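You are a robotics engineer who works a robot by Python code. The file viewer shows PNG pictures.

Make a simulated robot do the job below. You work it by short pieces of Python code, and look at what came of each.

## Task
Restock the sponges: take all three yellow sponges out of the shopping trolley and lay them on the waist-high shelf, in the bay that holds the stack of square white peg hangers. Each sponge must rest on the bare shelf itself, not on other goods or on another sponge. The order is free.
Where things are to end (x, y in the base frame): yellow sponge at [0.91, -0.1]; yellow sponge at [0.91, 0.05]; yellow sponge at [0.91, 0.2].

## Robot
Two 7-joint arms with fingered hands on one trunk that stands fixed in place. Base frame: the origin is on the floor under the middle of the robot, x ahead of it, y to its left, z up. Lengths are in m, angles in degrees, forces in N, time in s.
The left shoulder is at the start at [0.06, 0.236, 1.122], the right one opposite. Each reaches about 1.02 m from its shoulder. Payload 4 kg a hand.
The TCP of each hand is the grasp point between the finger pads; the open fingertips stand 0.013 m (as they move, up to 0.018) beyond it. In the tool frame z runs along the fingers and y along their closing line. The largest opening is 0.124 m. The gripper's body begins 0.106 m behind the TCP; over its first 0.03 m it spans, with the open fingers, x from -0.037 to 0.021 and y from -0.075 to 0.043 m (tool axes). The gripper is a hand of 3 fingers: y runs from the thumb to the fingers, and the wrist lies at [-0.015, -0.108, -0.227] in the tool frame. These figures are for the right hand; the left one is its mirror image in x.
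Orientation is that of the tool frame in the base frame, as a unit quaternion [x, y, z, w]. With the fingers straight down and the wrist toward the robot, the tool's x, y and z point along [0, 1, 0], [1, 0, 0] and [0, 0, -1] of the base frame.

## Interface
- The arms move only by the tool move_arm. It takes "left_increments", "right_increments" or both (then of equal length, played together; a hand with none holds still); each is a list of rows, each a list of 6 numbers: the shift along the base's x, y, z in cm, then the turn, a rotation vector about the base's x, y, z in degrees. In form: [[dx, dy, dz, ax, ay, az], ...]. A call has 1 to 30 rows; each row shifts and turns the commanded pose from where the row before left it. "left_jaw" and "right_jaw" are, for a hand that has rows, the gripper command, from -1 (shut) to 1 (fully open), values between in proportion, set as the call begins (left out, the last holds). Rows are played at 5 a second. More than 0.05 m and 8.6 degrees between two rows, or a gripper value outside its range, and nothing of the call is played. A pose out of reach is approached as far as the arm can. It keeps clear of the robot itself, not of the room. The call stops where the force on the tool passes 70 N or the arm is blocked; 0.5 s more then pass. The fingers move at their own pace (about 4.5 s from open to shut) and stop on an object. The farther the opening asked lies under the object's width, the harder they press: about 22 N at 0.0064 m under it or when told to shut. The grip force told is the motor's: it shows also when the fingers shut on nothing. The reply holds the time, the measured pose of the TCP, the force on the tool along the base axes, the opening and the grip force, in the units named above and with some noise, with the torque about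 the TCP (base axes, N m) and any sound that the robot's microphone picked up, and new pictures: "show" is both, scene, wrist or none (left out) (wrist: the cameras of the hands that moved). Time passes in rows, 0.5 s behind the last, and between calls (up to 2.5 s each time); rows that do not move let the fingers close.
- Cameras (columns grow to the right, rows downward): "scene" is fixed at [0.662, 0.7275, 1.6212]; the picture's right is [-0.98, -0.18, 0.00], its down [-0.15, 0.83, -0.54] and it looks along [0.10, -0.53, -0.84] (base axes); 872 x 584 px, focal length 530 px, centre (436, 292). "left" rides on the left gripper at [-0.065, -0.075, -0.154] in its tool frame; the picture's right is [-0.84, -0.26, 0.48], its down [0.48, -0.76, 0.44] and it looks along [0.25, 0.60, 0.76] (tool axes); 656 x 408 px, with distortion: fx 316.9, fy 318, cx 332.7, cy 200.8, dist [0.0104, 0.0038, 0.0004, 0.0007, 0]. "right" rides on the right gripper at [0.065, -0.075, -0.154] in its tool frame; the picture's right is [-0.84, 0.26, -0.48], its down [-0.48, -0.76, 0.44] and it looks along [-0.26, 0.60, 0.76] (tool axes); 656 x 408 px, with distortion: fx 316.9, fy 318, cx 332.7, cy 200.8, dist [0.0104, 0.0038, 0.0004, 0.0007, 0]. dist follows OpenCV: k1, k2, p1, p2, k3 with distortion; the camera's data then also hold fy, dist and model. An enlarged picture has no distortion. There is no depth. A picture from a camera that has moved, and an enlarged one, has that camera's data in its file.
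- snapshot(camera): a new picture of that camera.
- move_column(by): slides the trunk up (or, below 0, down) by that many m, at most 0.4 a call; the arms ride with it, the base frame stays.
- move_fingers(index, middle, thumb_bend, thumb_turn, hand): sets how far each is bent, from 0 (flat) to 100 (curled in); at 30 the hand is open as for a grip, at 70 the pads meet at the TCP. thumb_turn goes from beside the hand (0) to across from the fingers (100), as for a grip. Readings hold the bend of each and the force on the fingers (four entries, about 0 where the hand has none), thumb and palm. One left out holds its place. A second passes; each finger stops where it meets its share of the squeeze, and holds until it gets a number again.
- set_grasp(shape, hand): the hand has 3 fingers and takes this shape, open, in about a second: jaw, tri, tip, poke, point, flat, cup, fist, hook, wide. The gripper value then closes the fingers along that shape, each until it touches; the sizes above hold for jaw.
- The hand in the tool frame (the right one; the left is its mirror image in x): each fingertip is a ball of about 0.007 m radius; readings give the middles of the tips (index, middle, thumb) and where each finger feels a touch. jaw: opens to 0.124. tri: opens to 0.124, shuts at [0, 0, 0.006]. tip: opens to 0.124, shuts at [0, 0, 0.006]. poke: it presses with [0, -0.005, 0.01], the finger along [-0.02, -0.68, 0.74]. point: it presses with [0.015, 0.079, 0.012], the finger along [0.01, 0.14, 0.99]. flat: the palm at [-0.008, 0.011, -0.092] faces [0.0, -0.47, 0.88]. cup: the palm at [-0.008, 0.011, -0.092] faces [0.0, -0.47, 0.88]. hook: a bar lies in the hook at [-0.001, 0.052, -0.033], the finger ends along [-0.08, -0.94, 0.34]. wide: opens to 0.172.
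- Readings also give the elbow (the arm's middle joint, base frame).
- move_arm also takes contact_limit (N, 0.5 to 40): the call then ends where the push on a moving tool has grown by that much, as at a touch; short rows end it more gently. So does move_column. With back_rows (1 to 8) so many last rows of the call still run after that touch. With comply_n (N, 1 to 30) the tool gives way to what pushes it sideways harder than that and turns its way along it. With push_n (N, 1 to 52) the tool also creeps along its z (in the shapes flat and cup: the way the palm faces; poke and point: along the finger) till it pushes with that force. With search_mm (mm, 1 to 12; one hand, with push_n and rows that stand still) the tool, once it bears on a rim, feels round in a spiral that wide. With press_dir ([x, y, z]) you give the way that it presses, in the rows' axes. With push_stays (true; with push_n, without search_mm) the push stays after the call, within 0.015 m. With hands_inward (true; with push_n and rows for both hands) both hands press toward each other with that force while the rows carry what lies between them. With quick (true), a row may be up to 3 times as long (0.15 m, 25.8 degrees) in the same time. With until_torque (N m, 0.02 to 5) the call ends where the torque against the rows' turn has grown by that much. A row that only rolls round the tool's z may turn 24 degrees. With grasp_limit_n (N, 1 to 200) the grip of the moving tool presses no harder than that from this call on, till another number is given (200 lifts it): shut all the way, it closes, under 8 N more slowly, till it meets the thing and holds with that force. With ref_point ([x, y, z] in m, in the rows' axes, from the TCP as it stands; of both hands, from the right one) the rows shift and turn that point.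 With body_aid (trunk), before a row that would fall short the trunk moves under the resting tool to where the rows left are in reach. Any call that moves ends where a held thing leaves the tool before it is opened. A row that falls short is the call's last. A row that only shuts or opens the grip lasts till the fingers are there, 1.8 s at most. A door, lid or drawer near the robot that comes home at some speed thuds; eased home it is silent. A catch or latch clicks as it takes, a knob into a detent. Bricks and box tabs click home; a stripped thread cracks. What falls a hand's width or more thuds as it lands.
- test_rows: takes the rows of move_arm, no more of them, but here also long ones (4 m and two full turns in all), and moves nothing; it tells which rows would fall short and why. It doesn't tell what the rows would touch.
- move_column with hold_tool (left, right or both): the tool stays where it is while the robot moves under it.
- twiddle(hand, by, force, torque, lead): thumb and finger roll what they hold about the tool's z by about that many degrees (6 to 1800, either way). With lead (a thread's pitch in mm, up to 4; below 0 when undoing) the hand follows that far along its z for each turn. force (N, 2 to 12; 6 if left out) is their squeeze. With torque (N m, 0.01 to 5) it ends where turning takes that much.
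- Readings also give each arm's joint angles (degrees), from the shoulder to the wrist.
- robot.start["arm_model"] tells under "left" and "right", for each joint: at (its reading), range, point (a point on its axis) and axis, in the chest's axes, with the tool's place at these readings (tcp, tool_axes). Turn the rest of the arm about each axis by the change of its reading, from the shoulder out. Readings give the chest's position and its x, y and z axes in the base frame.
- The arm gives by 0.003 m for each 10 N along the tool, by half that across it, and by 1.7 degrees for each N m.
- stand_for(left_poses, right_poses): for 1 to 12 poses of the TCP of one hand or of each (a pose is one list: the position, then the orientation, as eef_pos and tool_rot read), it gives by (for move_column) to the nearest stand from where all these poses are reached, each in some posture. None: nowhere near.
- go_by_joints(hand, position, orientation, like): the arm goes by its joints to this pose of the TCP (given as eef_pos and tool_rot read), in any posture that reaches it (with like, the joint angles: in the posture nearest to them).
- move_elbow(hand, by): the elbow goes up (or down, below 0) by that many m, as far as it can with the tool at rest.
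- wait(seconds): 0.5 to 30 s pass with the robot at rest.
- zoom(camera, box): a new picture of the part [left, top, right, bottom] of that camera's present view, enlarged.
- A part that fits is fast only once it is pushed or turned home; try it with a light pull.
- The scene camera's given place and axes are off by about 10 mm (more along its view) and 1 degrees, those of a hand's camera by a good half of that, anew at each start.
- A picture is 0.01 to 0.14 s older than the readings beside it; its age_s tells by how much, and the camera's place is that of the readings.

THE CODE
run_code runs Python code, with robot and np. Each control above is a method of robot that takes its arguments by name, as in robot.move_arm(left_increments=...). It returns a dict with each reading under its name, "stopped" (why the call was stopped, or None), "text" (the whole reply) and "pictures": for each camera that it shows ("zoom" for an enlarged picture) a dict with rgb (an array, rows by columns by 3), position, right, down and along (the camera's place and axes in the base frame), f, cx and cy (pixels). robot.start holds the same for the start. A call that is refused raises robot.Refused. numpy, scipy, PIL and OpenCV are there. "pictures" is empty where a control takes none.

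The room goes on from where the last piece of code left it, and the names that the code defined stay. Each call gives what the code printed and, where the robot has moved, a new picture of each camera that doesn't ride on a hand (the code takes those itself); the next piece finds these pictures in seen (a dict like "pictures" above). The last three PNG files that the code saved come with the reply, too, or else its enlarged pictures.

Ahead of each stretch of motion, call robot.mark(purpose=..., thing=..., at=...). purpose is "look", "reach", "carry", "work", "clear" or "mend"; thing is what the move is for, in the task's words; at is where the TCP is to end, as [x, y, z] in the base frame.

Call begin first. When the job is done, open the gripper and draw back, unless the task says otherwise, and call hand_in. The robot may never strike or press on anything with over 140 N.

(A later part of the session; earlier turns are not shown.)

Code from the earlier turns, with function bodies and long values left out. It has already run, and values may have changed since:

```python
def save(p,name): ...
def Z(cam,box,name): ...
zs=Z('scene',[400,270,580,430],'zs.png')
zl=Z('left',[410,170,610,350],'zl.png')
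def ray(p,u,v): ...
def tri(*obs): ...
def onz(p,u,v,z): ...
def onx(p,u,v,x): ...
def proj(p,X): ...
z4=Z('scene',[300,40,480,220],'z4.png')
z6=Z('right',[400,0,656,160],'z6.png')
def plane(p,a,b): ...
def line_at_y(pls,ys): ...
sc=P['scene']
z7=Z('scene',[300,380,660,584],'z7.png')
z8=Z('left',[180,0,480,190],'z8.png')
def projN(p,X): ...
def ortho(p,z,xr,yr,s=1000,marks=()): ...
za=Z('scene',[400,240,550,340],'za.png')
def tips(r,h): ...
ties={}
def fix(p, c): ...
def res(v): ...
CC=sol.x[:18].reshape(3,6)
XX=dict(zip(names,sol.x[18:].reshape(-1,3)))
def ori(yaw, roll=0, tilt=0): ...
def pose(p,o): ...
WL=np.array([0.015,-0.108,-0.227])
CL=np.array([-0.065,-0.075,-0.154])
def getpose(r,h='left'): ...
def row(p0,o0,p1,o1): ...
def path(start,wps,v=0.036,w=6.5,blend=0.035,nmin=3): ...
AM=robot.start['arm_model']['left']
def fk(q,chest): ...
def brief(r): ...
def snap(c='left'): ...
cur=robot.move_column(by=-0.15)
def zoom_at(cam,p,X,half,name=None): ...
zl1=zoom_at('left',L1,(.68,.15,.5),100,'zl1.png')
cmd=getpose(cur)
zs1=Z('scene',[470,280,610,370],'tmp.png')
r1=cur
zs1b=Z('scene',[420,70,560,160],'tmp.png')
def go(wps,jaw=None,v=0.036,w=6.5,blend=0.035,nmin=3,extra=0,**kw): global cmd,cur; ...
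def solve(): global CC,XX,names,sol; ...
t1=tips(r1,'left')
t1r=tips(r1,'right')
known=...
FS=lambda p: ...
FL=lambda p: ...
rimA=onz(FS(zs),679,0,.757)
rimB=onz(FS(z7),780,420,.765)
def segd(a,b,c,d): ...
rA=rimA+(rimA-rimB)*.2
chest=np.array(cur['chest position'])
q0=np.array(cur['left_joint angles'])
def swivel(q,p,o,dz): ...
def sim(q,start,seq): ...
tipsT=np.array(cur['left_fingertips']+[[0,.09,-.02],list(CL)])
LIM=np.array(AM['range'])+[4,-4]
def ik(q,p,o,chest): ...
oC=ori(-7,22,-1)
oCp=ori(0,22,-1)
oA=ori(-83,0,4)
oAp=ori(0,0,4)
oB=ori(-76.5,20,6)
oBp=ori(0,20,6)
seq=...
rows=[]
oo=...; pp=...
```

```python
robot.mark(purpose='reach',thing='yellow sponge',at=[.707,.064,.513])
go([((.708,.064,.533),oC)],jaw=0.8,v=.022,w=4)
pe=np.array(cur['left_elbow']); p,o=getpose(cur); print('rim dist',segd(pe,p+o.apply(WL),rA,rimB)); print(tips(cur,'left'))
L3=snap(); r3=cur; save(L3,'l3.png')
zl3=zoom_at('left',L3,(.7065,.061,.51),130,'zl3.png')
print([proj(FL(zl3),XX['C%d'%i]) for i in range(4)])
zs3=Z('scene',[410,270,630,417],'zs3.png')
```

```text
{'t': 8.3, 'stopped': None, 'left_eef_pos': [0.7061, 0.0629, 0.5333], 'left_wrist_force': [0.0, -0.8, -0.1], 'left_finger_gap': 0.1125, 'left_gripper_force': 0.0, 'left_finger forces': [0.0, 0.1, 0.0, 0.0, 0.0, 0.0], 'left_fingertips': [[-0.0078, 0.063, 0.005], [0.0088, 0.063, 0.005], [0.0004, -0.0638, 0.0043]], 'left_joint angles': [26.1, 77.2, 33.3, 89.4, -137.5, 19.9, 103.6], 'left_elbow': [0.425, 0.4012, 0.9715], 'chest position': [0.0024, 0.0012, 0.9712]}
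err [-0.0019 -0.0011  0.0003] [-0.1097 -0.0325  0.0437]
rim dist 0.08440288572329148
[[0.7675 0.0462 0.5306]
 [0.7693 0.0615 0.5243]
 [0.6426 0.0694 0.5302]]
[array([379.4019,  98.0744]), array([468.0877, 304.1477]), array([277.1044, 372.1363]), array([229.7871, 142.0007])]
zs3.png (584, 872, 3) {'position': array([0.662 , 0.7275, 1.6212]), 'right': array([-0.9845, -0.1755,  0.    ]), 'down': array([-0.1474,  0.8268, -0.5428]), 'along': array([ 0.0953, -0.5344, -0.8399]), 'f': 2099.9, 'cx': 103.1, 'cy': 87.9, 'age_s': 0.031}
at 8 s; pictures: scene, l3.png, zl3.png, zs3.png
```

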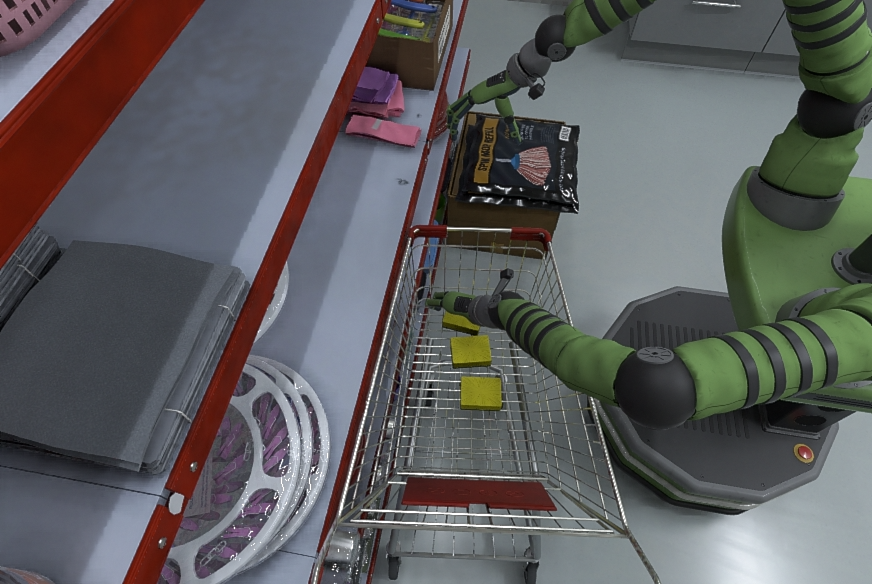

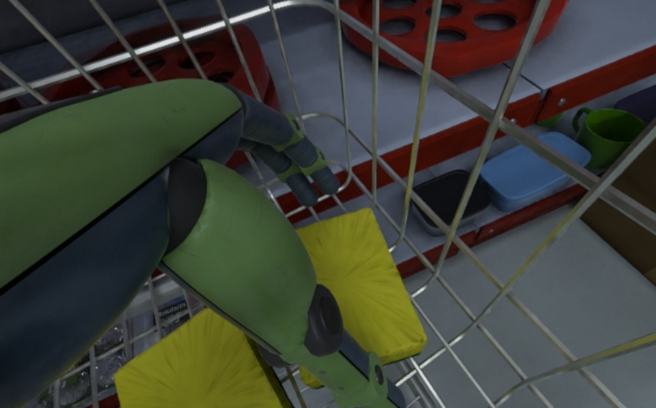

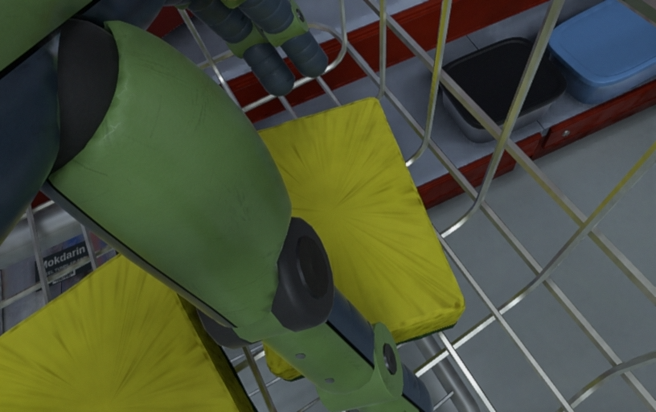

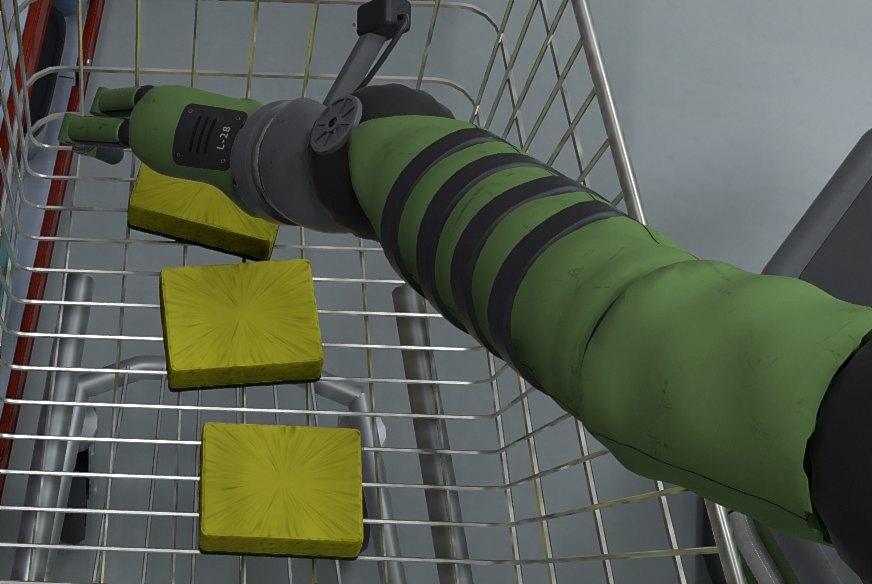

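```python
go([((.708,.064,.511),oC)],v=.01,contact_limit=6)
if not cur['stopped']:
    cur=robot.move_arm(left_increments=[[0]*6],left_jaw=-1,grasp_limit_n=8); brief(cur)
print(cur['text'])
print(tips(cur,'left'))
L4=snap(); r4=cur; save(L4,'l4.png')
```

```text
{'t': 10.0, 'stopped': None, 'left_eef_pos': [0.7069, 0.0638, 0.5118], 'left_wrist_force': [0.1, -0.4, -0.1], 'left_finger_gap': 0.1126, 'left_gripper_force': 0.0, 'left_finger forces': [0.1, 0.0, 0.0, 0.1, 0.0, 0.0], 'left_fingertips': [[-0.0078, 0.063, 0.005], [0.0088, 0.063, 0.005], [0.0004, -0.0638, 0.0043]], 'left_joint angles': [27.2, 80.2, 33.8, 87.4, -139.5, 19.9, 103.0], 'left_elbow': [0.4199, 0.3976, 0.9496], 'chest position': [0.0024, 0.0012, 0.9712]}
err [-0.0011 -0.0002  0.0008] [-0.0427  0.0284 -0.0575]
{'t': 14.0, 'stopped': None, 'left_eef_pos': [0.7071, 0.0634, 0.5125], 'left_wrist_force': [0.2, 0.5, 3.2], 'left_finger_gap': 0.0591, 'left_gripper_force': 7.6, 'left_finger forces': [0.0, 0.0, 0.0, 0.1, 0.0, 0.0], 'left_fingertips': [[-0.0085, 0.0257, 0.0038], [0.0086, 0.0268, 0.0048], [-0.0005, -0.0467, 0.0046]], 'left_joint angles': [27.1, 80.1, 33.6, 87.4, -139.2, 19.8, 102.9], 'left_elbow': [0.4249, 0.4006, 0.9512], 'chest position': [0.0023, 0.0012, 0.9712]}
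t: 14.0
left_eef_pos: [0.7071, 0.0634, 0.5125]
left_tool_rot: [0.734, 0.652, -0.15, 0.12]
left_wrist_force: [0.2, 0.5, 3.2]
left_mean force: [0.45, 0.07, 1.2]
left_wrist_torque: [0.02, 0.12, 0.0]
left_finger_gap: 0.0591
left_gripper_force: 7.6
left_shape: jaw
left_bend: [58.0, 57.0, 45.0, 99.0]
left_finger forces: [0.0, 0.0, 0.0, 0.1, 0.0, 0.0]
left_fingertips: [[-0.0085, 0.0257, 0.0038], [0.0086, 0.0268, 0.0048], [-0.0005, -0.0467, 0.0046]]
left_joint angles: [27.1, 80.1, 33.6, 87.4, -139.2, 19.8, 102.9]
left_elbow: [0.4249, 0.4006, 0.9512]
right_eef_pos: [0.7087, -0.1975, 0.8383]
right_tool_rot: [0.707, 0.708, 0.0, -0.001]
right_wrist_force: [-0.1, 0.4, -0.6]
right_mean force: [0.03, -0.13, 0.01]
right_wrist_torque: [-0.01, 0.02, -0.01]
right_finger_gap: 0.1236
right_gripper_force: 0.1
right_shape: jaw
right_bend: [30.0, 30.0, 30.0, 98.0]
right_finger forces: [0.0, 0.0, 0.0, 0.0, 0.0, 0.0]
right_fingertips: [[0.0084, 0.0688, 0.0054], [-0.009, 0.0692, 0.0053], [0.0002, -0.0693, 0.0019]]
right_joint angles: [-32.3, 38.0, -36.1, 101.5, -2.2, 10.1, 4.7]
right_elbow: [0.2992, -0.2174, 1.2884]
left joints allow a turn about the tool's z of: [100.0, -140.0]
trunk travel left (down, up): [-0.335, 0.255]
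chest position: [0.0023, 0.0012, 0.9712]
chest axes: [[1.0, 0.0, -0.0026], [0.0, 1.0, -0.0003], [0.0026, 0.0003, 1.0]]
[[0.7315 0.051  0.5117]
 [0.7343 0.0663 0.5043]
 [0.6604 0.0669 0.5093]]
at 14 s; pictures: scene, l4.png
```

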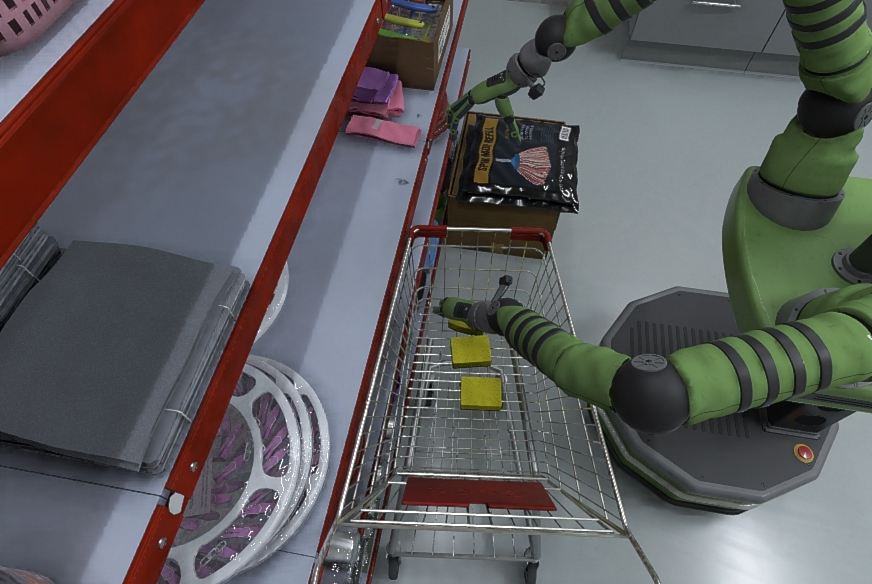

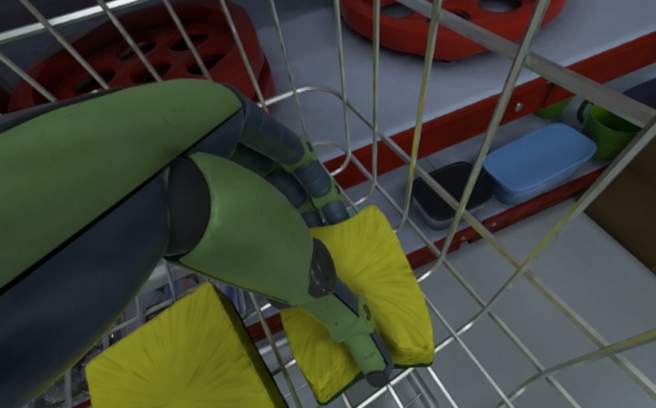

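```python
r=robot.snapshot(camera='left'); print(r['text'][:600])
zl4=Z('left',[220,170,480,408],'zl4.png')
zs4=Z('scene',[415,280,535,360],'zs4.png')
```

```text
taken
zl4.png (412, 656, 3) {'position': array([0.6328, 0.0702, 0.6802]), 'right': array([-0.371, -0.92 , -0.127]), 'down': array([-0.7314,  0.3737, -0.5704]), 'along': array([ 0.5722, -0.1188, -0.8115]), 'f': 552.9, 'cx': 298.2, 'cy': 53.4, 'age_s': 0.039}
zs4.png (584, 872, 3) {'position': array([0.662 , 0.7275, 1.6212]), 'right': array([-0.9845, -0.1755,  0.    ]), 'down': array([-0.1474,  0.8268, -0.5428]), 'along': array([ 0.0953, -0.5344, -0.8399]), 'f': 3849.7, 'cx': 152.6, 'cy': 88.5, 'age_s': 0.039}
at 14 s; pictures: zl4.png, zs4.png
```

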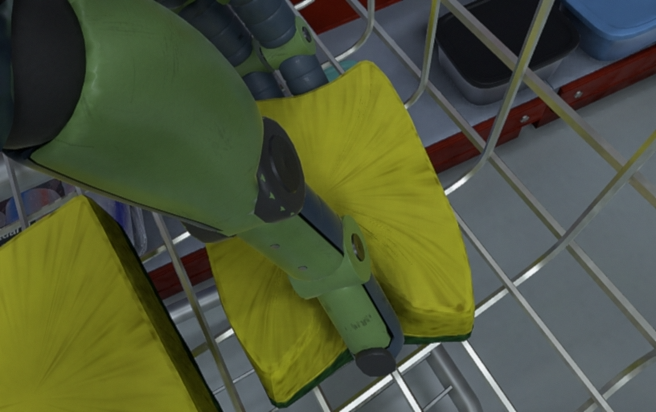

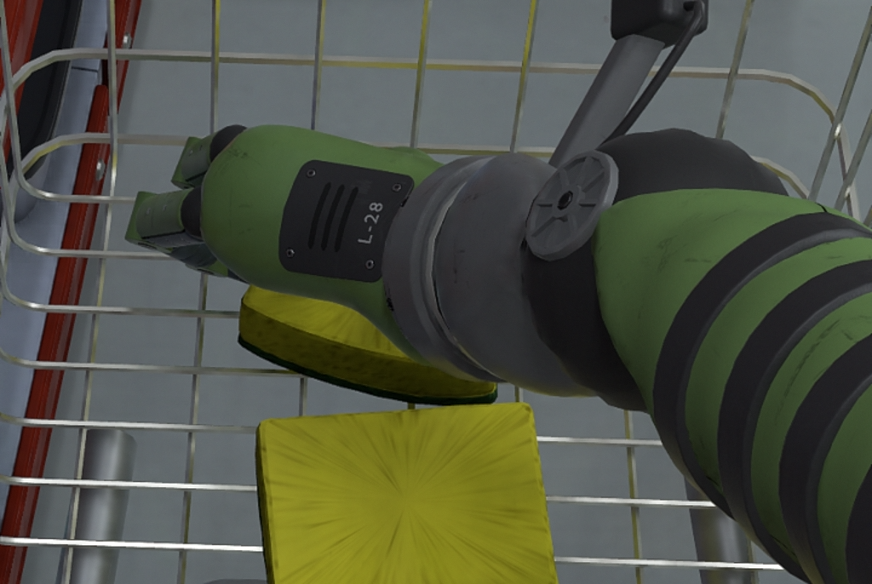

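```python
robot.mark(purpose='carry',thing='yellow sponge',at=[.915,.053,.778])
rows,ps=path(cmd,[((.709,.068,.55),oC)],v=.012)
cur=robot.move_arm(left_increments=[[0]*6]*2+rows,left_jaw=0.13); brief(cur); cmd=ps[-1]
print(tips(cur,'left'))
zl5=Z('left',[220,170,480,408],'zl5.png')
zs5=Z('scene',[415,275,535,355],'zs5.png')
```

```text
{'t': 16.5, 'stopped': None, 'left_eef_pos': [0.7089, 0.0678, 0.5491], 'left_wrist_force': [-0.3, -0.2, -0.5], 'left_finger_gap': 0.0684, 'left_gripper_force': 0.7, 'left_finger forces': [0.1, 0.0, 0.1, 0.1, 0.1, 0.1], 'left_fingertips': [[-0.0075, 0.0396, 0.0052], [0.0093, 0.0394, 0.005], [0.0011, -0.0445, 0.0054]], 'left_joint angles': [25.7, 75.0, 32.8, 90.6, -135.8, 19.2, 103.5], 'left_elbow': [0.4257, 0.4036, 0.9858], 'chest position': [0.0032, 0.0007, 0.9731]}
[[0.7471 0.0542 0.5464]
 [0.7487 0.0697 0.5403]
 [0.6645 0.0722 0.5445]]
zl5.png (412, 656, 3) {'position': array([0.6359, 0.0737, 0.7178]), 'right': array([-0.3729, -0.919 , -0.1279]), 'down': array([-0.7305,  0.3758, -0.5703]), 'along': array([ 0.5721, -0.1191, -0.8115]), 'f': 552.9, 'cx': 298.2, 'cy': 53.4, 'age_s': 0.042}
zs5.png (584, 872, 3) {'position': array([0.662 , 0.7275, 1.6212]), 'right': array([-0.9845, -0.1755,  0.    ]), 'down': array([-0.1474,  0.8268, -0.5428]), 'along': array([ 0.0953, -0.5344, -0.8399]), 'f': 3849.7, 'cx': 152.6, 'cy': 124.9, 'age_s': 0.043}
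at 16 s; pictures: scene, zl5.png, zs5.png
```

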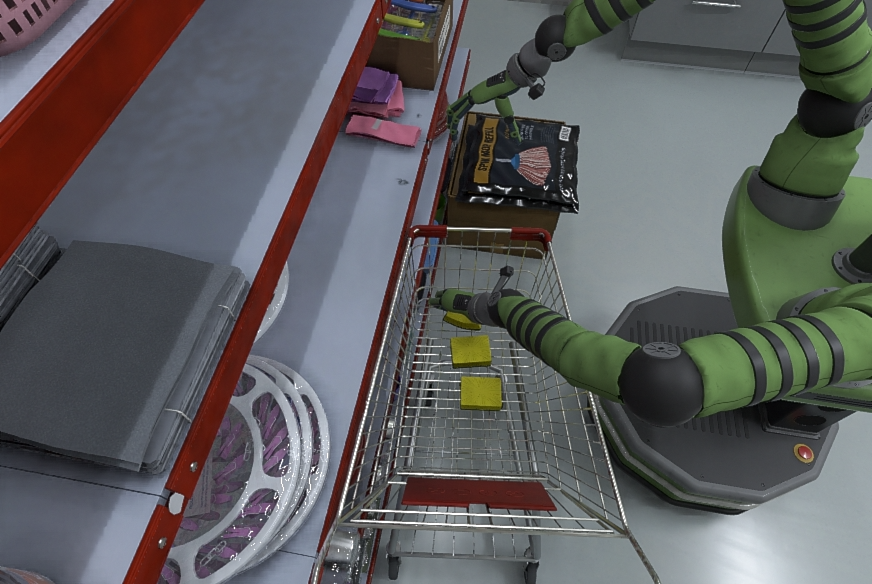

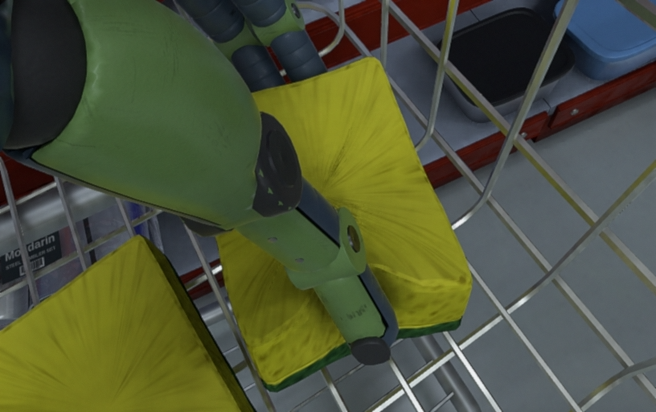

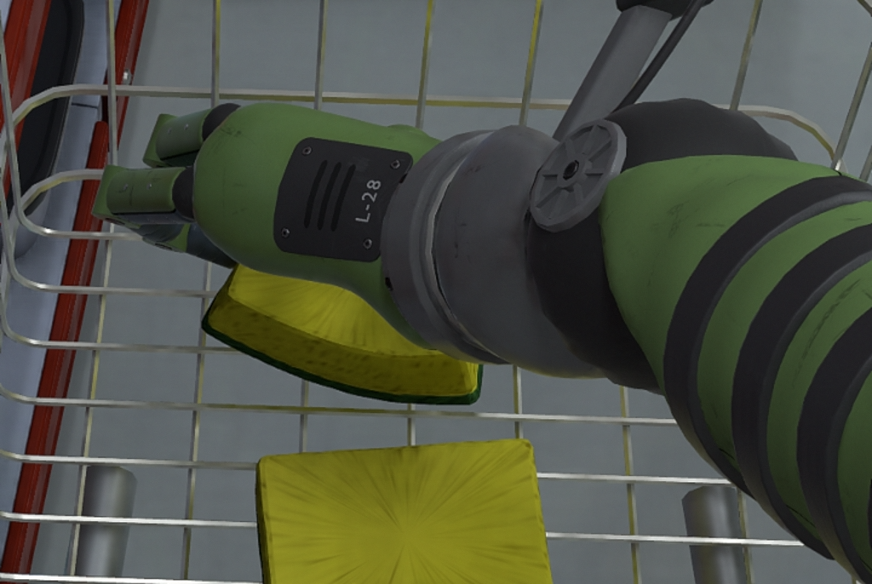

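```python
wps=[((.712,.075,.845),ori(-5,22,-1)),((.912,.053,.845),oCp),((.914,.053,.80),oCp)]
rows,ps=path(cmd,wps,v=.03,blend=.03)
print(np.array([p for p,_ in ps]))
t=robot.test_rows(left_increments=rows)['text']; print(t)
if t.startswith('every row'):
    go(wps,jaw=0.2,v=.03,blend=.03)
    L6=snap(); r6=cur; save(L6,'l6.png')
    zs6=zoom_at('scene',FS(sc),(.89,.03,.79),60,'zs6.png')
```

```text
[[0.709  0.068  0.55  ]
 [0.7091 0.0682 0.5596]
 [0.7093 0.0687 0.5788]
 [0.7096 0.0694 0.6077]
 [0.7099 0.0701 0.6365]
 [0.7102 0.0707 0.6654]
 [0.7105 0.0714 0.6942]
 [0.7108 0.0721 0.7231]
 [0.7111 0.0728 0.7519]
 [0.7115 0.0735 0.7808]
 [0.7136 0.0739 0.8095]
 [0.7258 0.0732 0.8349]
 [0.7528 0.0705 0.8437]
 [0.7814 0.0674 0.8449]
 [0.8101 0.0642 0.845 ]
 [0.8388 0.0611 0.8449]
 [0.8674 0.0579 0.844 ]
 [0.8951 0.0549 0.8372]
 [0.9086 0.0535 0.8209]
 [0.9126 0.0531 0.8071]
 [0.914  0.053  0.8   ]]
every row is in reach
left fingertips at the last pose, as now bent (base frame): [[0.952, 0.043, 0.798], [0.952, 0.059, 0.791], [0.868, 0.05, 0.795]]
{'t': 21.1, 'stopped': None, 'left_eef_pos': [0.9118, 0.0521, 0.7994], 'left_wrist_force': [-0.1, 0.4, -0.4], 'left_finger_gap': 0.0694, 'left_gripper_force': 0.9, 'left_finger forces': [0.0, 0.0, 0.0, 0.0, 0.0, 0.1], 'left_fingertips': [[-0.0077, 0.0419, 0.0045], [0.0085, 0.0422, 0.0045], [-0.0003, -0.0431, 0.0057]], 'left_joint angles': [5.3, 75.1, 41.2, 39.3, -57.5, 40.8, 30.0], 'left_elbow': [0.4528, 0.275, 1.0396], 'chest position': [0.0035, 0.0004, 0.9728]}
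err [-0.0022 -0.0009 -0.0006] [ 0.0785 -0.269  -0.0603]
at 21 s; pictures: scene, l6.png, zs6.png
```

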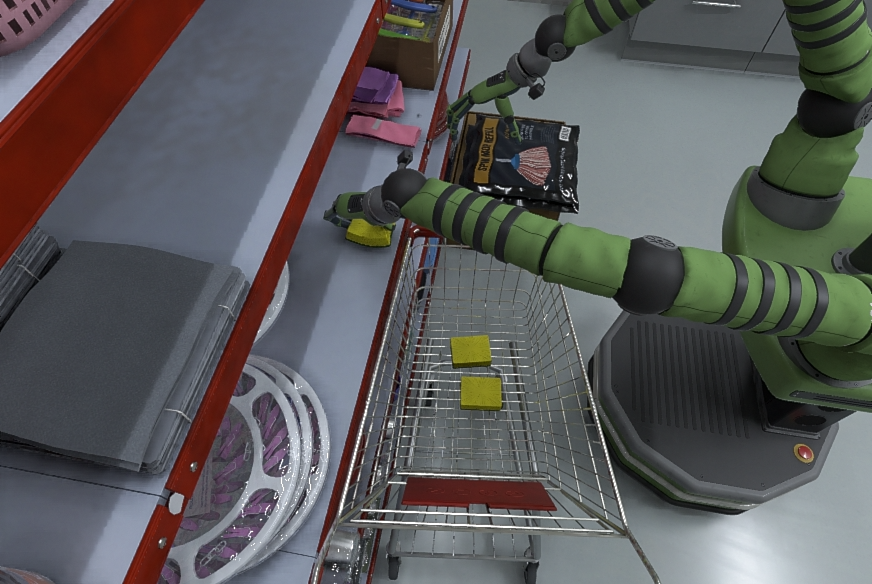

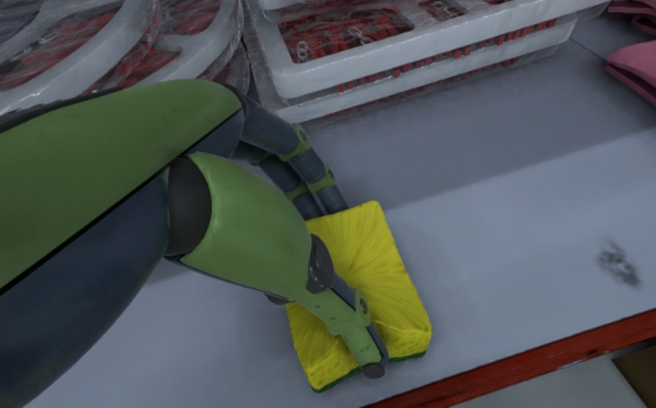

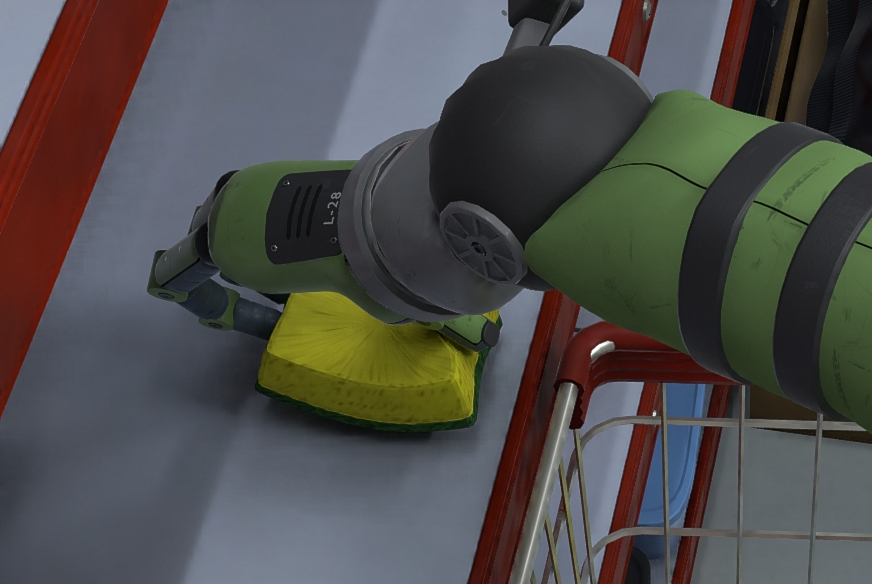

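```python
ties['sm1'].append(('left',L6,(618,264)))
ties['C0'].append(('left',zl3,(376,97))); ties['C1'].append(('left',zl3,(464,303)))
ties['B3'].append(('left',L3,(115,376))); ties['B3'].append(('left',L4,(86,366))); ties['B0'].append(('left',L4,(210,282)))
solve()
print(tri((FS(z4),478,460),(FL(L6),618,264)))
print('lip',line_at_y([plane(FL(L6),(362,408),(656,308)),plane(FL(z8),(335,366),(656,170)),plane(FS(z4),(549,338),(484,584))],[0,.05,.2]))
```

```text
[[-0.0036 -0.0045  0.0145  0.0065  0.0086  0.0046]
 [-0.0045  0.005   0.0044  0.0133  0.009   0.0067]
 [-0.0007  0.0029 -0.0051  0.0004  0.0027 -0.0092]] 0.6739694576073348 3.396292897314355
A [0.6418 0.2491 0.5173] yaw 7.9 5.5 size 0.08746458236663664 0.06431713293866516 [0.5182 0.5213 0.5148 0.5151]
B [0.6766 0.1512 0.5201] yaw 14.0 13.6 size 0.08656932331725672 0.06397848575801941 [0.5196 0.5235 0.5177 0.5195]
C [0.7058 0.0625 0.519 ] yaw -6.9 -7.3 size 0.08602019228634754 0.06454912746353039 [0.5211 0.5191 0.5173 0.5185]
w44 [0.6917 0.0048 0.4979]
w43 [0.693  0.0028 0.5462]
r1 [0.7618 0.0033 0.7552]
r2 [0.8324 0.0437 0.7576]
sm1 [ 0.8796 -0.1124  0.7593]
sm2 [ 0.8831 -0.3324  0.7646]
seam [ 0.8532 -0.2507  0.7594]
(array([ 0.8812, -0.1205,  0.7499]), [0.000428058697697069, 0.0004280586976971817])
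lip [[0.853  0.     0.756 ]
 [0.853  0.05   0.7562]
 [0.8531 0.2    0.757 ]]
at 21 s; pictures: none, as the robot has not moved
```

```python
go([((.914,.053,.776),oCp)],v=.01,contact_limit=5)
robot.mark(purpose='clear',thing='yellow sponge',at=[.895,.065,.85])
cur=robot.move_arm(left_increments=[[0]*6],left_jaw=0.75); brief(cur)
L7=snap(); save(L7,'l7.png')
zs7=zoom_at('scene',FS(sc),(.89,.03,.79),60,'zs7.png')
```

```text
{'t': 22.9, 'stopped': None, 'left_eef_pos': [0.9136, 0.0536, 0.7795], 'left_wrist_force': [-1.3, 0.9, 3.6], 'left_finger_gap': 0.071, 'left_gripper_force': 0.7, 'left_finger forces': [0.0, 0.1, 0.0, 0.0, 0.1, 0.1], 'left_fingertips': [[-0.0077, 0.0419, 0.0045], [0.0085, 0.0422, 0.0045], [-0.0001, -0.0437, 0.0051]], 'left_joint angles': [5.7, 76.7, 40.7, 38.7, -57.2, 39.7, 29.5], 'left_elbow': [0.4542, 0.2723, 1.0267], 'chest position': [0.0032, 0.0004, 0.9728]}
err [-0.0004  0.0006  0.0035] [-0.0162 -0.0145 -0.0263]
{'t': 24.9, 'stopped': None, 'left_eef_pos': [0.9141, 0.0535, 0.7793], 'left_wrist_force': [0.5, -0.5, -0.2], 'left_finger_gap': 0.1084, 'left_gripper_force': 0.2, 'left_finger forces': [0.0, 0.1, 0.0, 0.1, 0.1, 0.0], 'left_fingertips': [[-0.0084, 0.0606, 0.0047], [0.0088, 0.0606, 0.0052], [-0.0004, -0.0628, 0.0038]], 'left_joint angles': [5.7, 76.7, 40.6, 38.8, -57.2, 39.6, 29.5], 'left_elbow': [0.4542, 0.2723, 1.0267], 'chest position': [0.0036, 0.0004, 0.9728]}
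at 25 s; pictures: scene, l7.png, zs7.png
```

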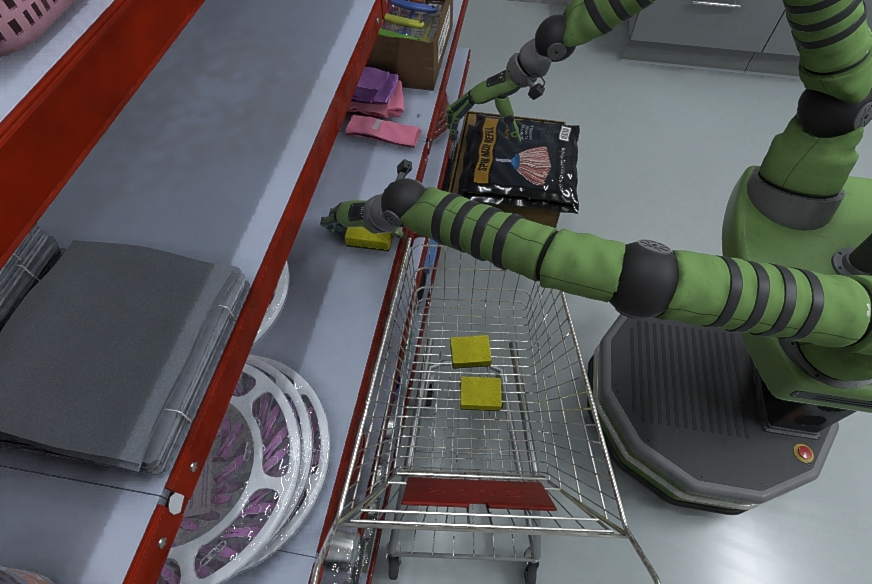

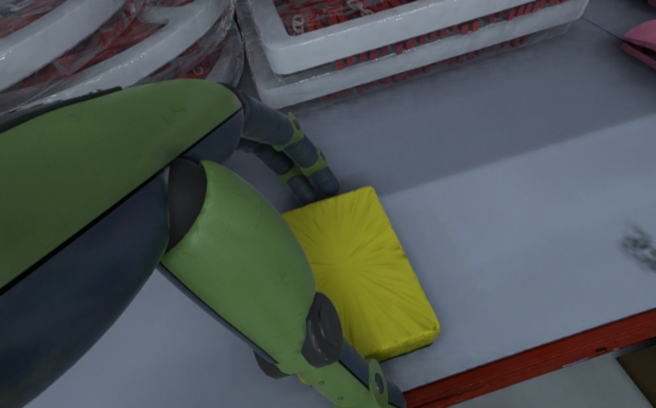

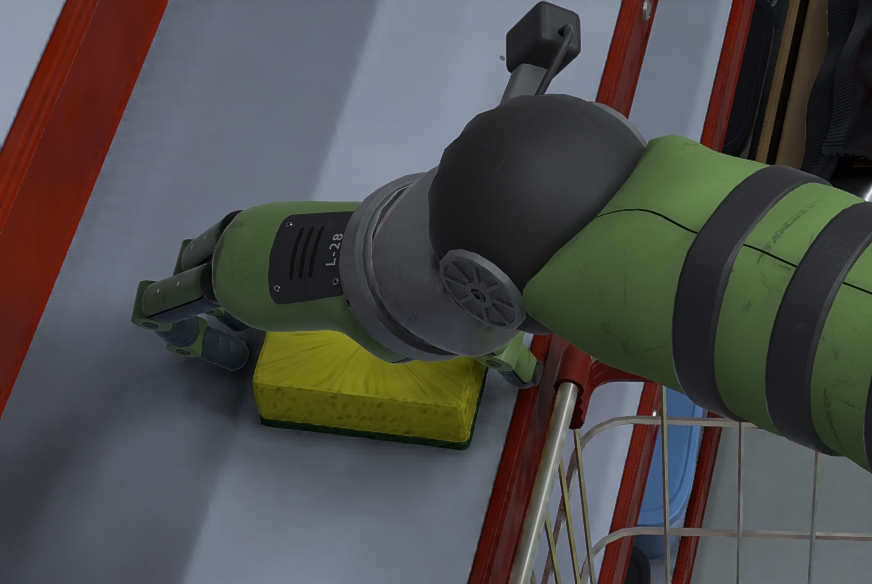

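```python
cmd=(getpose(cur)[0],oCp)
print([onz(FS(zs7),*uv,.755) for uv in [(260,425),(470,450)]],[onz(FL(L7),*uv,.781) for uv in [(372,186),(440,327)]])
chest=np.array(cur['chest position']); q0=np.array(cur['left_joint angles'])
lift=(np.array([.89,.07,.855]),ori(-3,18,0))
ql=sim(q0,cmd,[((.91,.058,.82),oCp),lift])
hovA=(np.array([.65,.25,.80]),oA)
qa=sim(ql,lift,[hovA])
for dz in [.15,.19]:
    q=swivel(qa,*hovA,dz); print('dz',dz,np.round(q,1),fk(q,chest)[2][3])
    for t in np.linspace(0,1,7):
        p,Rt,pts,_=fk(ql+t*(q-ql),chest); print('     ',round(t,2),p,'wrist',pts[5],'low',(p+Rt.apply(tipsT))[:,2].min().round(3))
    sim(q,hovA,seq[6:])
```

```text
[array([0.957 , 0.0835, 0.755 ]), array([0.8671, 0.0813, 0.755 ])] [array([0.9615, 0.0171, 0.781 ]), array([0.871 , 0.0165, 0.781 ])]
   (0.91, 0.058, 0.82) [  5.  74.  41.  39. -56.  42.  29.] elbow [0.4519 0.2739 1.0476] rim dist 0.285
   [0.89  0.07  0.855] [  7.  67.  40.  48. -58.  43.  30.] elbow [0.4398 0.2962 1.0857] rim dist 0.322
   [0.65 0.25 0.8 ] [ 52.  66.  75.  88. -47.  64. -60.] elbow [0.3151 0.5391 1.0281] rim dist 0.261
dz 0.15 [ 32.3  43.2  32.2  88.4  -0.3  51.4 -91.7] [0.3224 0.4594 1.1765]
      0.0 [0.89  0.07  0.855] wrist [0.7869 0.16   1.066 ] low 0.848
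      0.17 [0.851  0.1075 0.8406] wrist [0.7747 0.1974 1.0628] low 0.832
      0.33 [0.8106 0.1443 0.8284] wrist [0.7584 0.2347 1.0572] low 0.818
      0.5 [0.7696 0.1786 0.818 ] wrist [0.7378 0.2716 1.0495] low 0.807
      0.67 [0.7288 0.2084 0.8096] wrist [0.7129 0.3075 1.0402] low 0.8
      0.83 [0.6887 0.2324 0.8034] wrist [0.6836 0.3419 1.0298] low 0.798
      1.0 [0.65 0.25 0.8 ] wrist [0.65   0.3741 1.0188] low 0.794
   (0.642, 0.248, 0.51) [  36.   72.   26.   79.   -7.   37. -105.] elbow [0.3851 0.4693 0.9818] rim dist 0.115
   (0.66, 0.24, 0.8) [ 31.  44.  32.  87.  -1.  52. -91.] elbow [0.3313 0.4526 1.1723] rim dist 0.319
   (0.91, 0.2, 0.83) [-14.  63. -26.  50.   3.  29.   0.] elbow [0.4244 0.2183 1.1389] rim dist 0.351
   (0.91, 0.2, 0.775) [-13.  66. -26.  52.   4.  24.   0.] elbow [0.434  0.2176 1.116 ] rim dist 0.317
   (0.9, 0.2, 0.84) [-15.  61. -27.  54.   3.  28.   0.] elbow [0.4162 0.2182 1.1558] rim dist 0.362
   (0.69, 0.15, 0.8) [ 16.  57.  23.  65.   7.  68. -74.] elbow [0.4057 0.3769 1.1181] rim dist 0.316
   (0.678, 0.15, 0.51) [ 21.  86.  20.  50.   4.  59. -89.] elbow [0.4387 0.3558 0.9221] rim dist 0.115
   (0.69, 0.15, 0.8) [ 16.  57.  23.  65.   7.  68. -74.] elbow [0.4057 0.3769 1.1182] rim dist 0.316
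   (0.91, -0.1, 0.83) [-25.  79. -25.  31.  13.  31.  18.] elbow [0.4273 0.1044 1.0648] rim dist 0.294
   (0.91, -0.1, 0.775) [-24.  82. -24.  33.  14.  26.  17.] elbow [0.4319 0.1032 1.0416] rim dist 0.258
dz 0.19 [  15.    39.2    5.8   88.4   21.9   53.8 -107.5] [0.3339 0.3976 1.2162]
      0.0 [0.89  0.07  0.855] wrist [0.7869 0.16   1.066 ] low 0.848
      0.17 [0.8431 0.0963 0.837 ] wrist [0.7736 0.1809 1.0634] low 0.827
      0.33 [0.7974 0.1288 0.8216] wrist [0.7579 0.2088 1.0567] low 0.808
      0.5 [0.754  0.1631 0.8097] wrist [0.7389 0.2434 1.0475] low 0.794
      0.67 [0.7139 0.1958 0.8017] wrist [0.7153 0.2836 1.0374] low 0.788
      0.83 [0.6787 0.2247 0.7982] wrist [0.686  0.3279 1.0275] low 0.79
      1.0 [0.65 0.25 0.8 ] wrist [0.65   0.3741 1.0188] low 0.794
   (0.642, 0.248, 0.51) [  25.   69.    7.   79.   23.   38. -125.] elbow [0.4128 0.4195 1.0198] rim dist 0.129
   (0.66, 0.24, 0.8) [  14.   41.    6.   87.   22.   54. -106.] elbow [0.3415 0.3911 1.2118] rim dist 0.324
   (0.91, 0.2, 0.83) [-20.  67. -44.  50.  29.  31. -13.] elbow [0.4241 0.1832 1.1319] rim dist 0.346
   (0.91, 0.2, 0.775) [-18.  70. -41.  52.  31.  26. -15.] elbow [0.4332 0.184  1.1097] rim dist 0.312
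   (0.9, 0.2, 0.84) [-22.  64. -43.  54.  29.  30. -14.] elbow [0.416  0.1812 1.1488] rim dist 0.358
   (0.69, 0.15, 0.8) [  4.  55.  -1.  65.  28.  71. -86.] elbow [0.4094 0.3239 1.1481] rim dist 0.327
   (0.678, 0.15, 0.51) [ 12.  84.  -1.  50.  29.  61. -99.] elbow [0.4516 0.3157 0.9455] rim dist 0.128
   (0.69, 0.15, 0.8) [  4.  55.  -1.  65.  28.  71. -86.] elbow [0.4094 0.3238 1.1482] rim dist 0.327
   (0.91, -0.1, 0.83) [-29.  82. -42.  31.  36.  33.  10.] elbow [0.4217 0.0868 1.0601] rim dist 0.291
   (0.91, -0.1, 0.775) [-28.  85. -40.  33.  37.  28.   8.] elbow [0.4258 0.0851 1.0371] rim dist 0.255
at 25 s; pictures: none, as the robot has not moved
```

```python
robot.mark(purpose='clear',thing='yellow sponge',at=[.89,.07,.855])
go([((.912,.058,.82),oCp),lift],v=.03,blend=.015)
ql=np.array(cur['left_joint angles'])
hovA=(np.array([.648,.25,.825]),oA)
q,pts,e=ik([24,40,19,88,11,53,-100],*hovA,chest); print(np.round(q,1),pts[3])
print([ (fk(ql+t*(q-ql),chest)[0]).round(3) for t in np.linspace(0,1,6)])
robot.mark(purpose='reach',thing='yellow sponge',at=[.642,.25,.509])
cur=robot.go_by_joints(hand='left',position=[float(v) for v in hovA[0]],orientation=[float(v) for v in oA.as_quat()],like=[float(v) for v in q]); brief(cur)
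cmd=getpose(cur); L8=snap(); save(L8,'l8.png')
sim(cur['left_joint angles'],cmd,[((.642,.25,.509),oA)])
```

```text
{'t': 26.6, 'stopped': None, 'left_eef_pos': [0.8876, 0.0692, 0.8522], 'left_wrist_force': [1.0, 0.7, 0.5], 'left_finger_gap': 0.1084, 'left_gripper_force': 0.1, 'left_finger forces': [0.0, 0.0, 0.0, 0.0, 0.0, 0.0], 'left_fingertips': [[-0.0084, 0.0606, 0.0047], [0.0088, 0.0606, 0.0052], [-0.0004, -0.0628, 0.0038]], 'left_joint angles': [6.7, 66.0, 38.9, 49.8, -57.2, 41.3, 31.1], 'left_elbow': [0.4362, 0.3001, 1.0922], 'chest position': [0.0035, 0.0005, 0.9728]}
err [-0.0024 -0.0008 -0.0028] [-0.0794 -0.2943  0.0928]
[ 23.4  38.3  19.4  88.2  11.5  54.  -98.7] [0.3187 0.4262 1.212 ]
[array([0.887, 0.069, 0.857]), array([0.836, 0.111, 0.842]), array([0.784, 0.155, 0.832]), array([0.735, 0.194, 0.825]), array([0.688, 0.226, 0.822]), array([0.648, 0.25 , 0.825])]
{'t': 30.3, 'stopped': None, 'left_eef_pos': [0.648, 0.2504, 0.8239], 'left_wrist_force': [0.3, -0.7, -0.4], 'left_finger_gap': 0.1084, 'left_gripper_force': 0.1, 'left_finger forces': [0.0, 0.0, 0.1, 0.0, 0.0, 0.0], 'left_fingertips': [[-0.0084, 0.0606, 0.0047], [0.0088, 0.0606, 0.0052], [-0.0004, -0.0628, 0.0038]], 'left_joint angles': [23.9, 37.9, 20.2, 88.5, 10.8, 53.8, -98.1], 'left_elbow': [0.3175, 0.4289, 1.2118], 'chest position': [0.003, 0.001, 0.973]}
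   (0.642, 0.25, 0.509) [  31.   70.   17.   78.    7.   37. -115.] elbow [0.3981 0.4486 1.0005] rim dist 0.122
at 30 s; pictures: scene, l8.png
```

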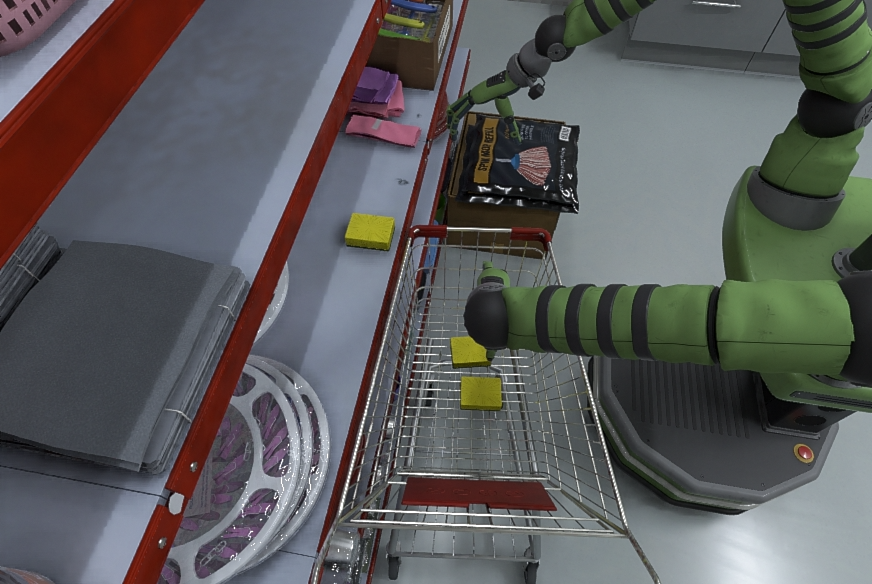

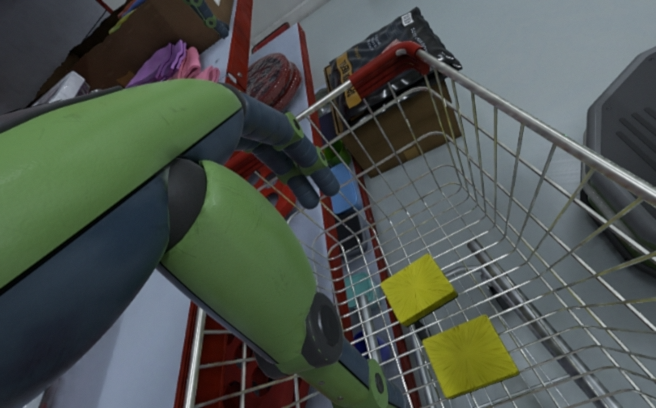

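```python
zl8=Z('left',[360,235,550,408],'zl8.png')
print({k:[proj(FL(zl8),XX[k+str(i)]).round() for i in range(4)] for k in 'AB'})
oA=ori(-83,0,1); oAp=ori(0,0,1)
cmd=(hovA[0],hovA[1])
go([((.643,.250,.534),oA)],jaw=0.33)
print(tips(cur,'left'))
L9=snap(); r9=cur
zl9=zoom_at('left',L9,(.642,.249,.51),130,'zl9.png')
print({k:[proj(FL(zl9),XX[k+str(i)]).round() for i in range(4)] for k in 'AB'})
```

```text
zl8.png (412, 656, 3) {'position': array([0.5727, 0.3272, 0.9731]), 'right': array([-0.8585,  0.1191, -0.4987]), 'down': array([ 0.3907,  0.782 , -0.4857]), 'along': array([ 0.3321, -0.6119, -0.7179]), 'f': 760.9, 'cx': 36.5, 'cy': -81.3, 'age_s': 0.042}
{'A': [array([246., 250.]), array([396., 184.]), array([465., 314.]), array([300., 382.])], 'B': [array([148., 116.]), array([260.,  41.]), array([321., 129.]), array([195., 208.])]}
{'t': 33.0, 'stopped': None, 'left_eef_pos': [0.6424, 0.2506, 0.5341], 'left_wrist_force': [0.1, 0.2, 0.3], 'left_finger_gap': 0.0827, 'left_gripper_force': 0.0, 'left_finger forces': [0.0, 0.0, 0.0, 0.0, 0.0, 0.0], 'left_fingertips': [[-0.0086, 0.0476, 0.005], [0.0091, 0.048, 0.0053], [-0.0001, -0.0492, 0.0048]], 'left_joint angles': [28.4, 66.0, 15.8, 81.9, 6.3, 35.7, -110.6], 'left_elbow': [0.397, 0.4404, 1.0276], 'chest position': [0.003, 0.0013, 0.9712]}
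err [-0.0006  0.0006  0.0001] [-0.1583  0.1662 -0.0062]
[[0.6397 0.2022 0.5301]
 [0.6573 0.204  0.5297]
 [0.6363 0.2993 0.5283]]
{'A': [array([223., 183.]), array([402.,  78.]), array([478., 236.]), array([256., 345.])], 'B': [array([156.,  54.]), array([275., -44.]), array([327.,  35.]), array([179., 142.])]}
at 33 s; pictures: scene, zl8.png, zl9.png
```

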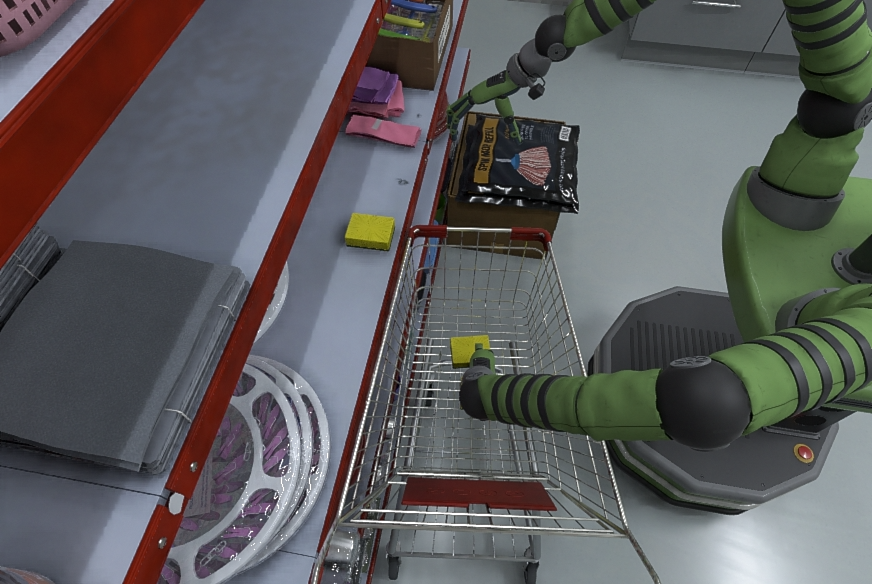

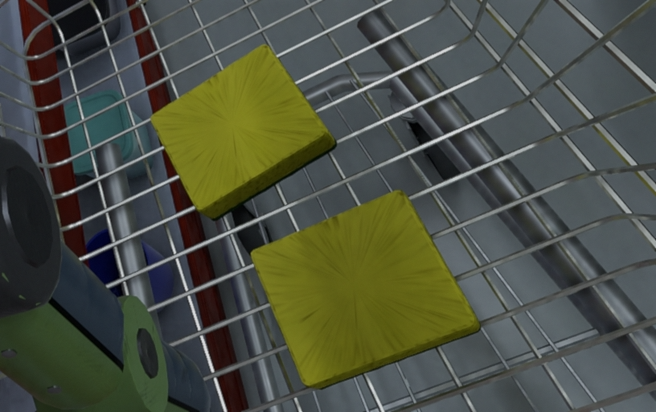

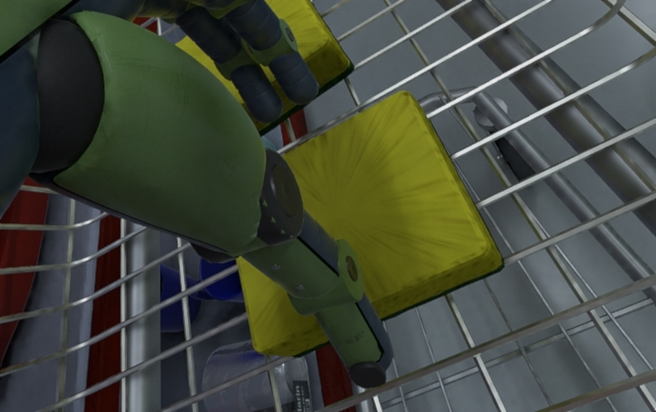

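```python
for n,a in {'A0':(250,252),'A1':(401,190),'A2':(476,321),'A3':(305,383),'B0':(151,117),'B1':(266,44),'B2':(329,131),'B3':(198,210)}.items(): ties[n].append(('left',zl8,a))
for n,a in {'A1':(403,90),'A2':(491,247),'A3':(254,347)}.items(): ties[n].append(('left',zl9,a))
t9=tips(r9,'left'); print([proj(FL(zl9),t) for t in t9])
known+=[('left',zl9,(301,85),t9[0]),('left',zl9,(263,104),t9[1])]
solve()
for k in 'AB': print(np.array([XX[k+str(i)] for i in range(4)]))
```

```text
[array([300.3284,  87.3825]), array([264.7613, 107.8498]), array([364.9437, 349.1593])]
[[-0.004  -0.0069  0.0114  0.0035  0.0086  0.0055]
 [-0.0056  0.005   0.0035  0.0136  0.0068  0.0091]
 [-0.0007  0.0029 -0.0063  0.0006  0.0013 -0.0066]] 0.8099369643568481 3.985436860989077
A [0.642  0.2515 0.5176] yaw 7.1 7.2 size 0.08669139506364443 0.06489365626480441 [0.5193 0.5173 0.5133 0.5206]
B [0.6767 0.1533 0.5206] yaw 13.6 13.7 size 0.08707627166996852 0.0642650681755388 [0.5202 0.5232 0.5188 0.5203]
C [0.7061 0.0642 0.5188] yaw -7.0 -6.8 size 0.0862470902087757 0.06511648158790836 [0.5205 0.518  0.5179 0.519 ]
w44 [0.6917 0.0073 0.4989]
w43 [0.6929 0.0052 0.5473]
r1 [0.7617 0.0048 0.7557]
r2 [0.8325 0.0452 0.7582]
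sm1 [ 0.8796 -0.1113  0.7591]
sm2 [ 0.8831 -0.3321  0.7637]
seam [ 0.8531 -0.25    0.7589]
[[0.6889 0.2246 0.5193]
 [0.6032 0.2141 0.5173]
 [0.5949 0.2783 0.5133]
 [0.681  0.2892 0.5206]]
[[0.7265 0.1318 0.5202]
 [0.642  0.1124 0.5232]
 [0.6267 0.1738 0.5188]
 [0.7115 0.1953 0.5203]]
at 33 s; pictures: none, as the robot has not moved
```

```python
go([((.6425,.2515,.5085),oA)],v=.01,contact_limit=6,extra=1)
if not cur['stopped']:
    cur=robot.move_arm(left_increments=[[0]*6],left_jaw=-0.16); brief(cur)
print(tips(cur,'left'))
zl10=Z('left',[220,170,500,408],'zl10.png')
```

```text
{'t': 34.8, 'stopped': None, 'left_eef_pos': [0.6428, 0.2517, 0.5109], 'left_wrist_force': [0.5, 0.3, 2.1], 'left_finger_gap': 0.0827, 'left_gripper_force': 0.0, 'left_finger forces': [0.0, 0.1, 0.0, 0.0, 0.0, 0.1], 'left_fingertips': [[-0.0086, 0.0476, 0.005], [0.0091, 0.048, 0.0053], [-0.0001, -0.0492, 0.0048]], 'left_joint angles': [29.2, 69.0, 15.8, 79.6, 5.7, 35.3, -111.7], 'left_elbow': [0.4004, 0.4403, 1.0118], 'chest position': [0.0029, 0.0013, 0.9713]}
err [0.0003 0.0002 0.0024] [-0.1513  0.0519 -0.0052]
{'t': 36.6, 'stopped': None, 'left_eef_pos': [0.6426, 0.2515, 0.5108], 'left_wrist_force': [0.3, -0.9, 1.3], 'left_finger_gap': 0.0502, 'left_gripper_force': 3.5, 'left_finger forces': [0.0, 0.0, 0.0, 0.0, 0.0, 0.0], 'left_fingertips': [[-0.0086, 0.0298, 0.0052], [0.0091, 0.0317, 0.0053], [-0.0006, -0.0344, 0.0079]], 'left_joint angles': [29.1, 69.0, 15.8, 79.6, 5.7, 35.3, -111.6], 'left_elbow': [0.4004, 0.4403, 1.0118], 'chest position': [0.0029, 0.0013, 0.9712]}
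[[0.6376 0.2208 0.5061]
 [0.6554 0.221  0.506 ]
 [0.6379 0.2854 0.5024]]
zl10.png (412, 656, 3) {'position': array([0.5684, 0.3219, 0.6618]), 'right': array([-0.8629,  0.1436, -0.4845]), 'down': array([ 0.3864,  0.8054, -0.4495]), 'along': array([ 0.3257, -0.5751, -0.7505]), 'f': 552.9, 'cx': 280.9, 'cy': 53.4, 'age_s': 0.047}
at 37 s; pictures: scene, zl10.png
```

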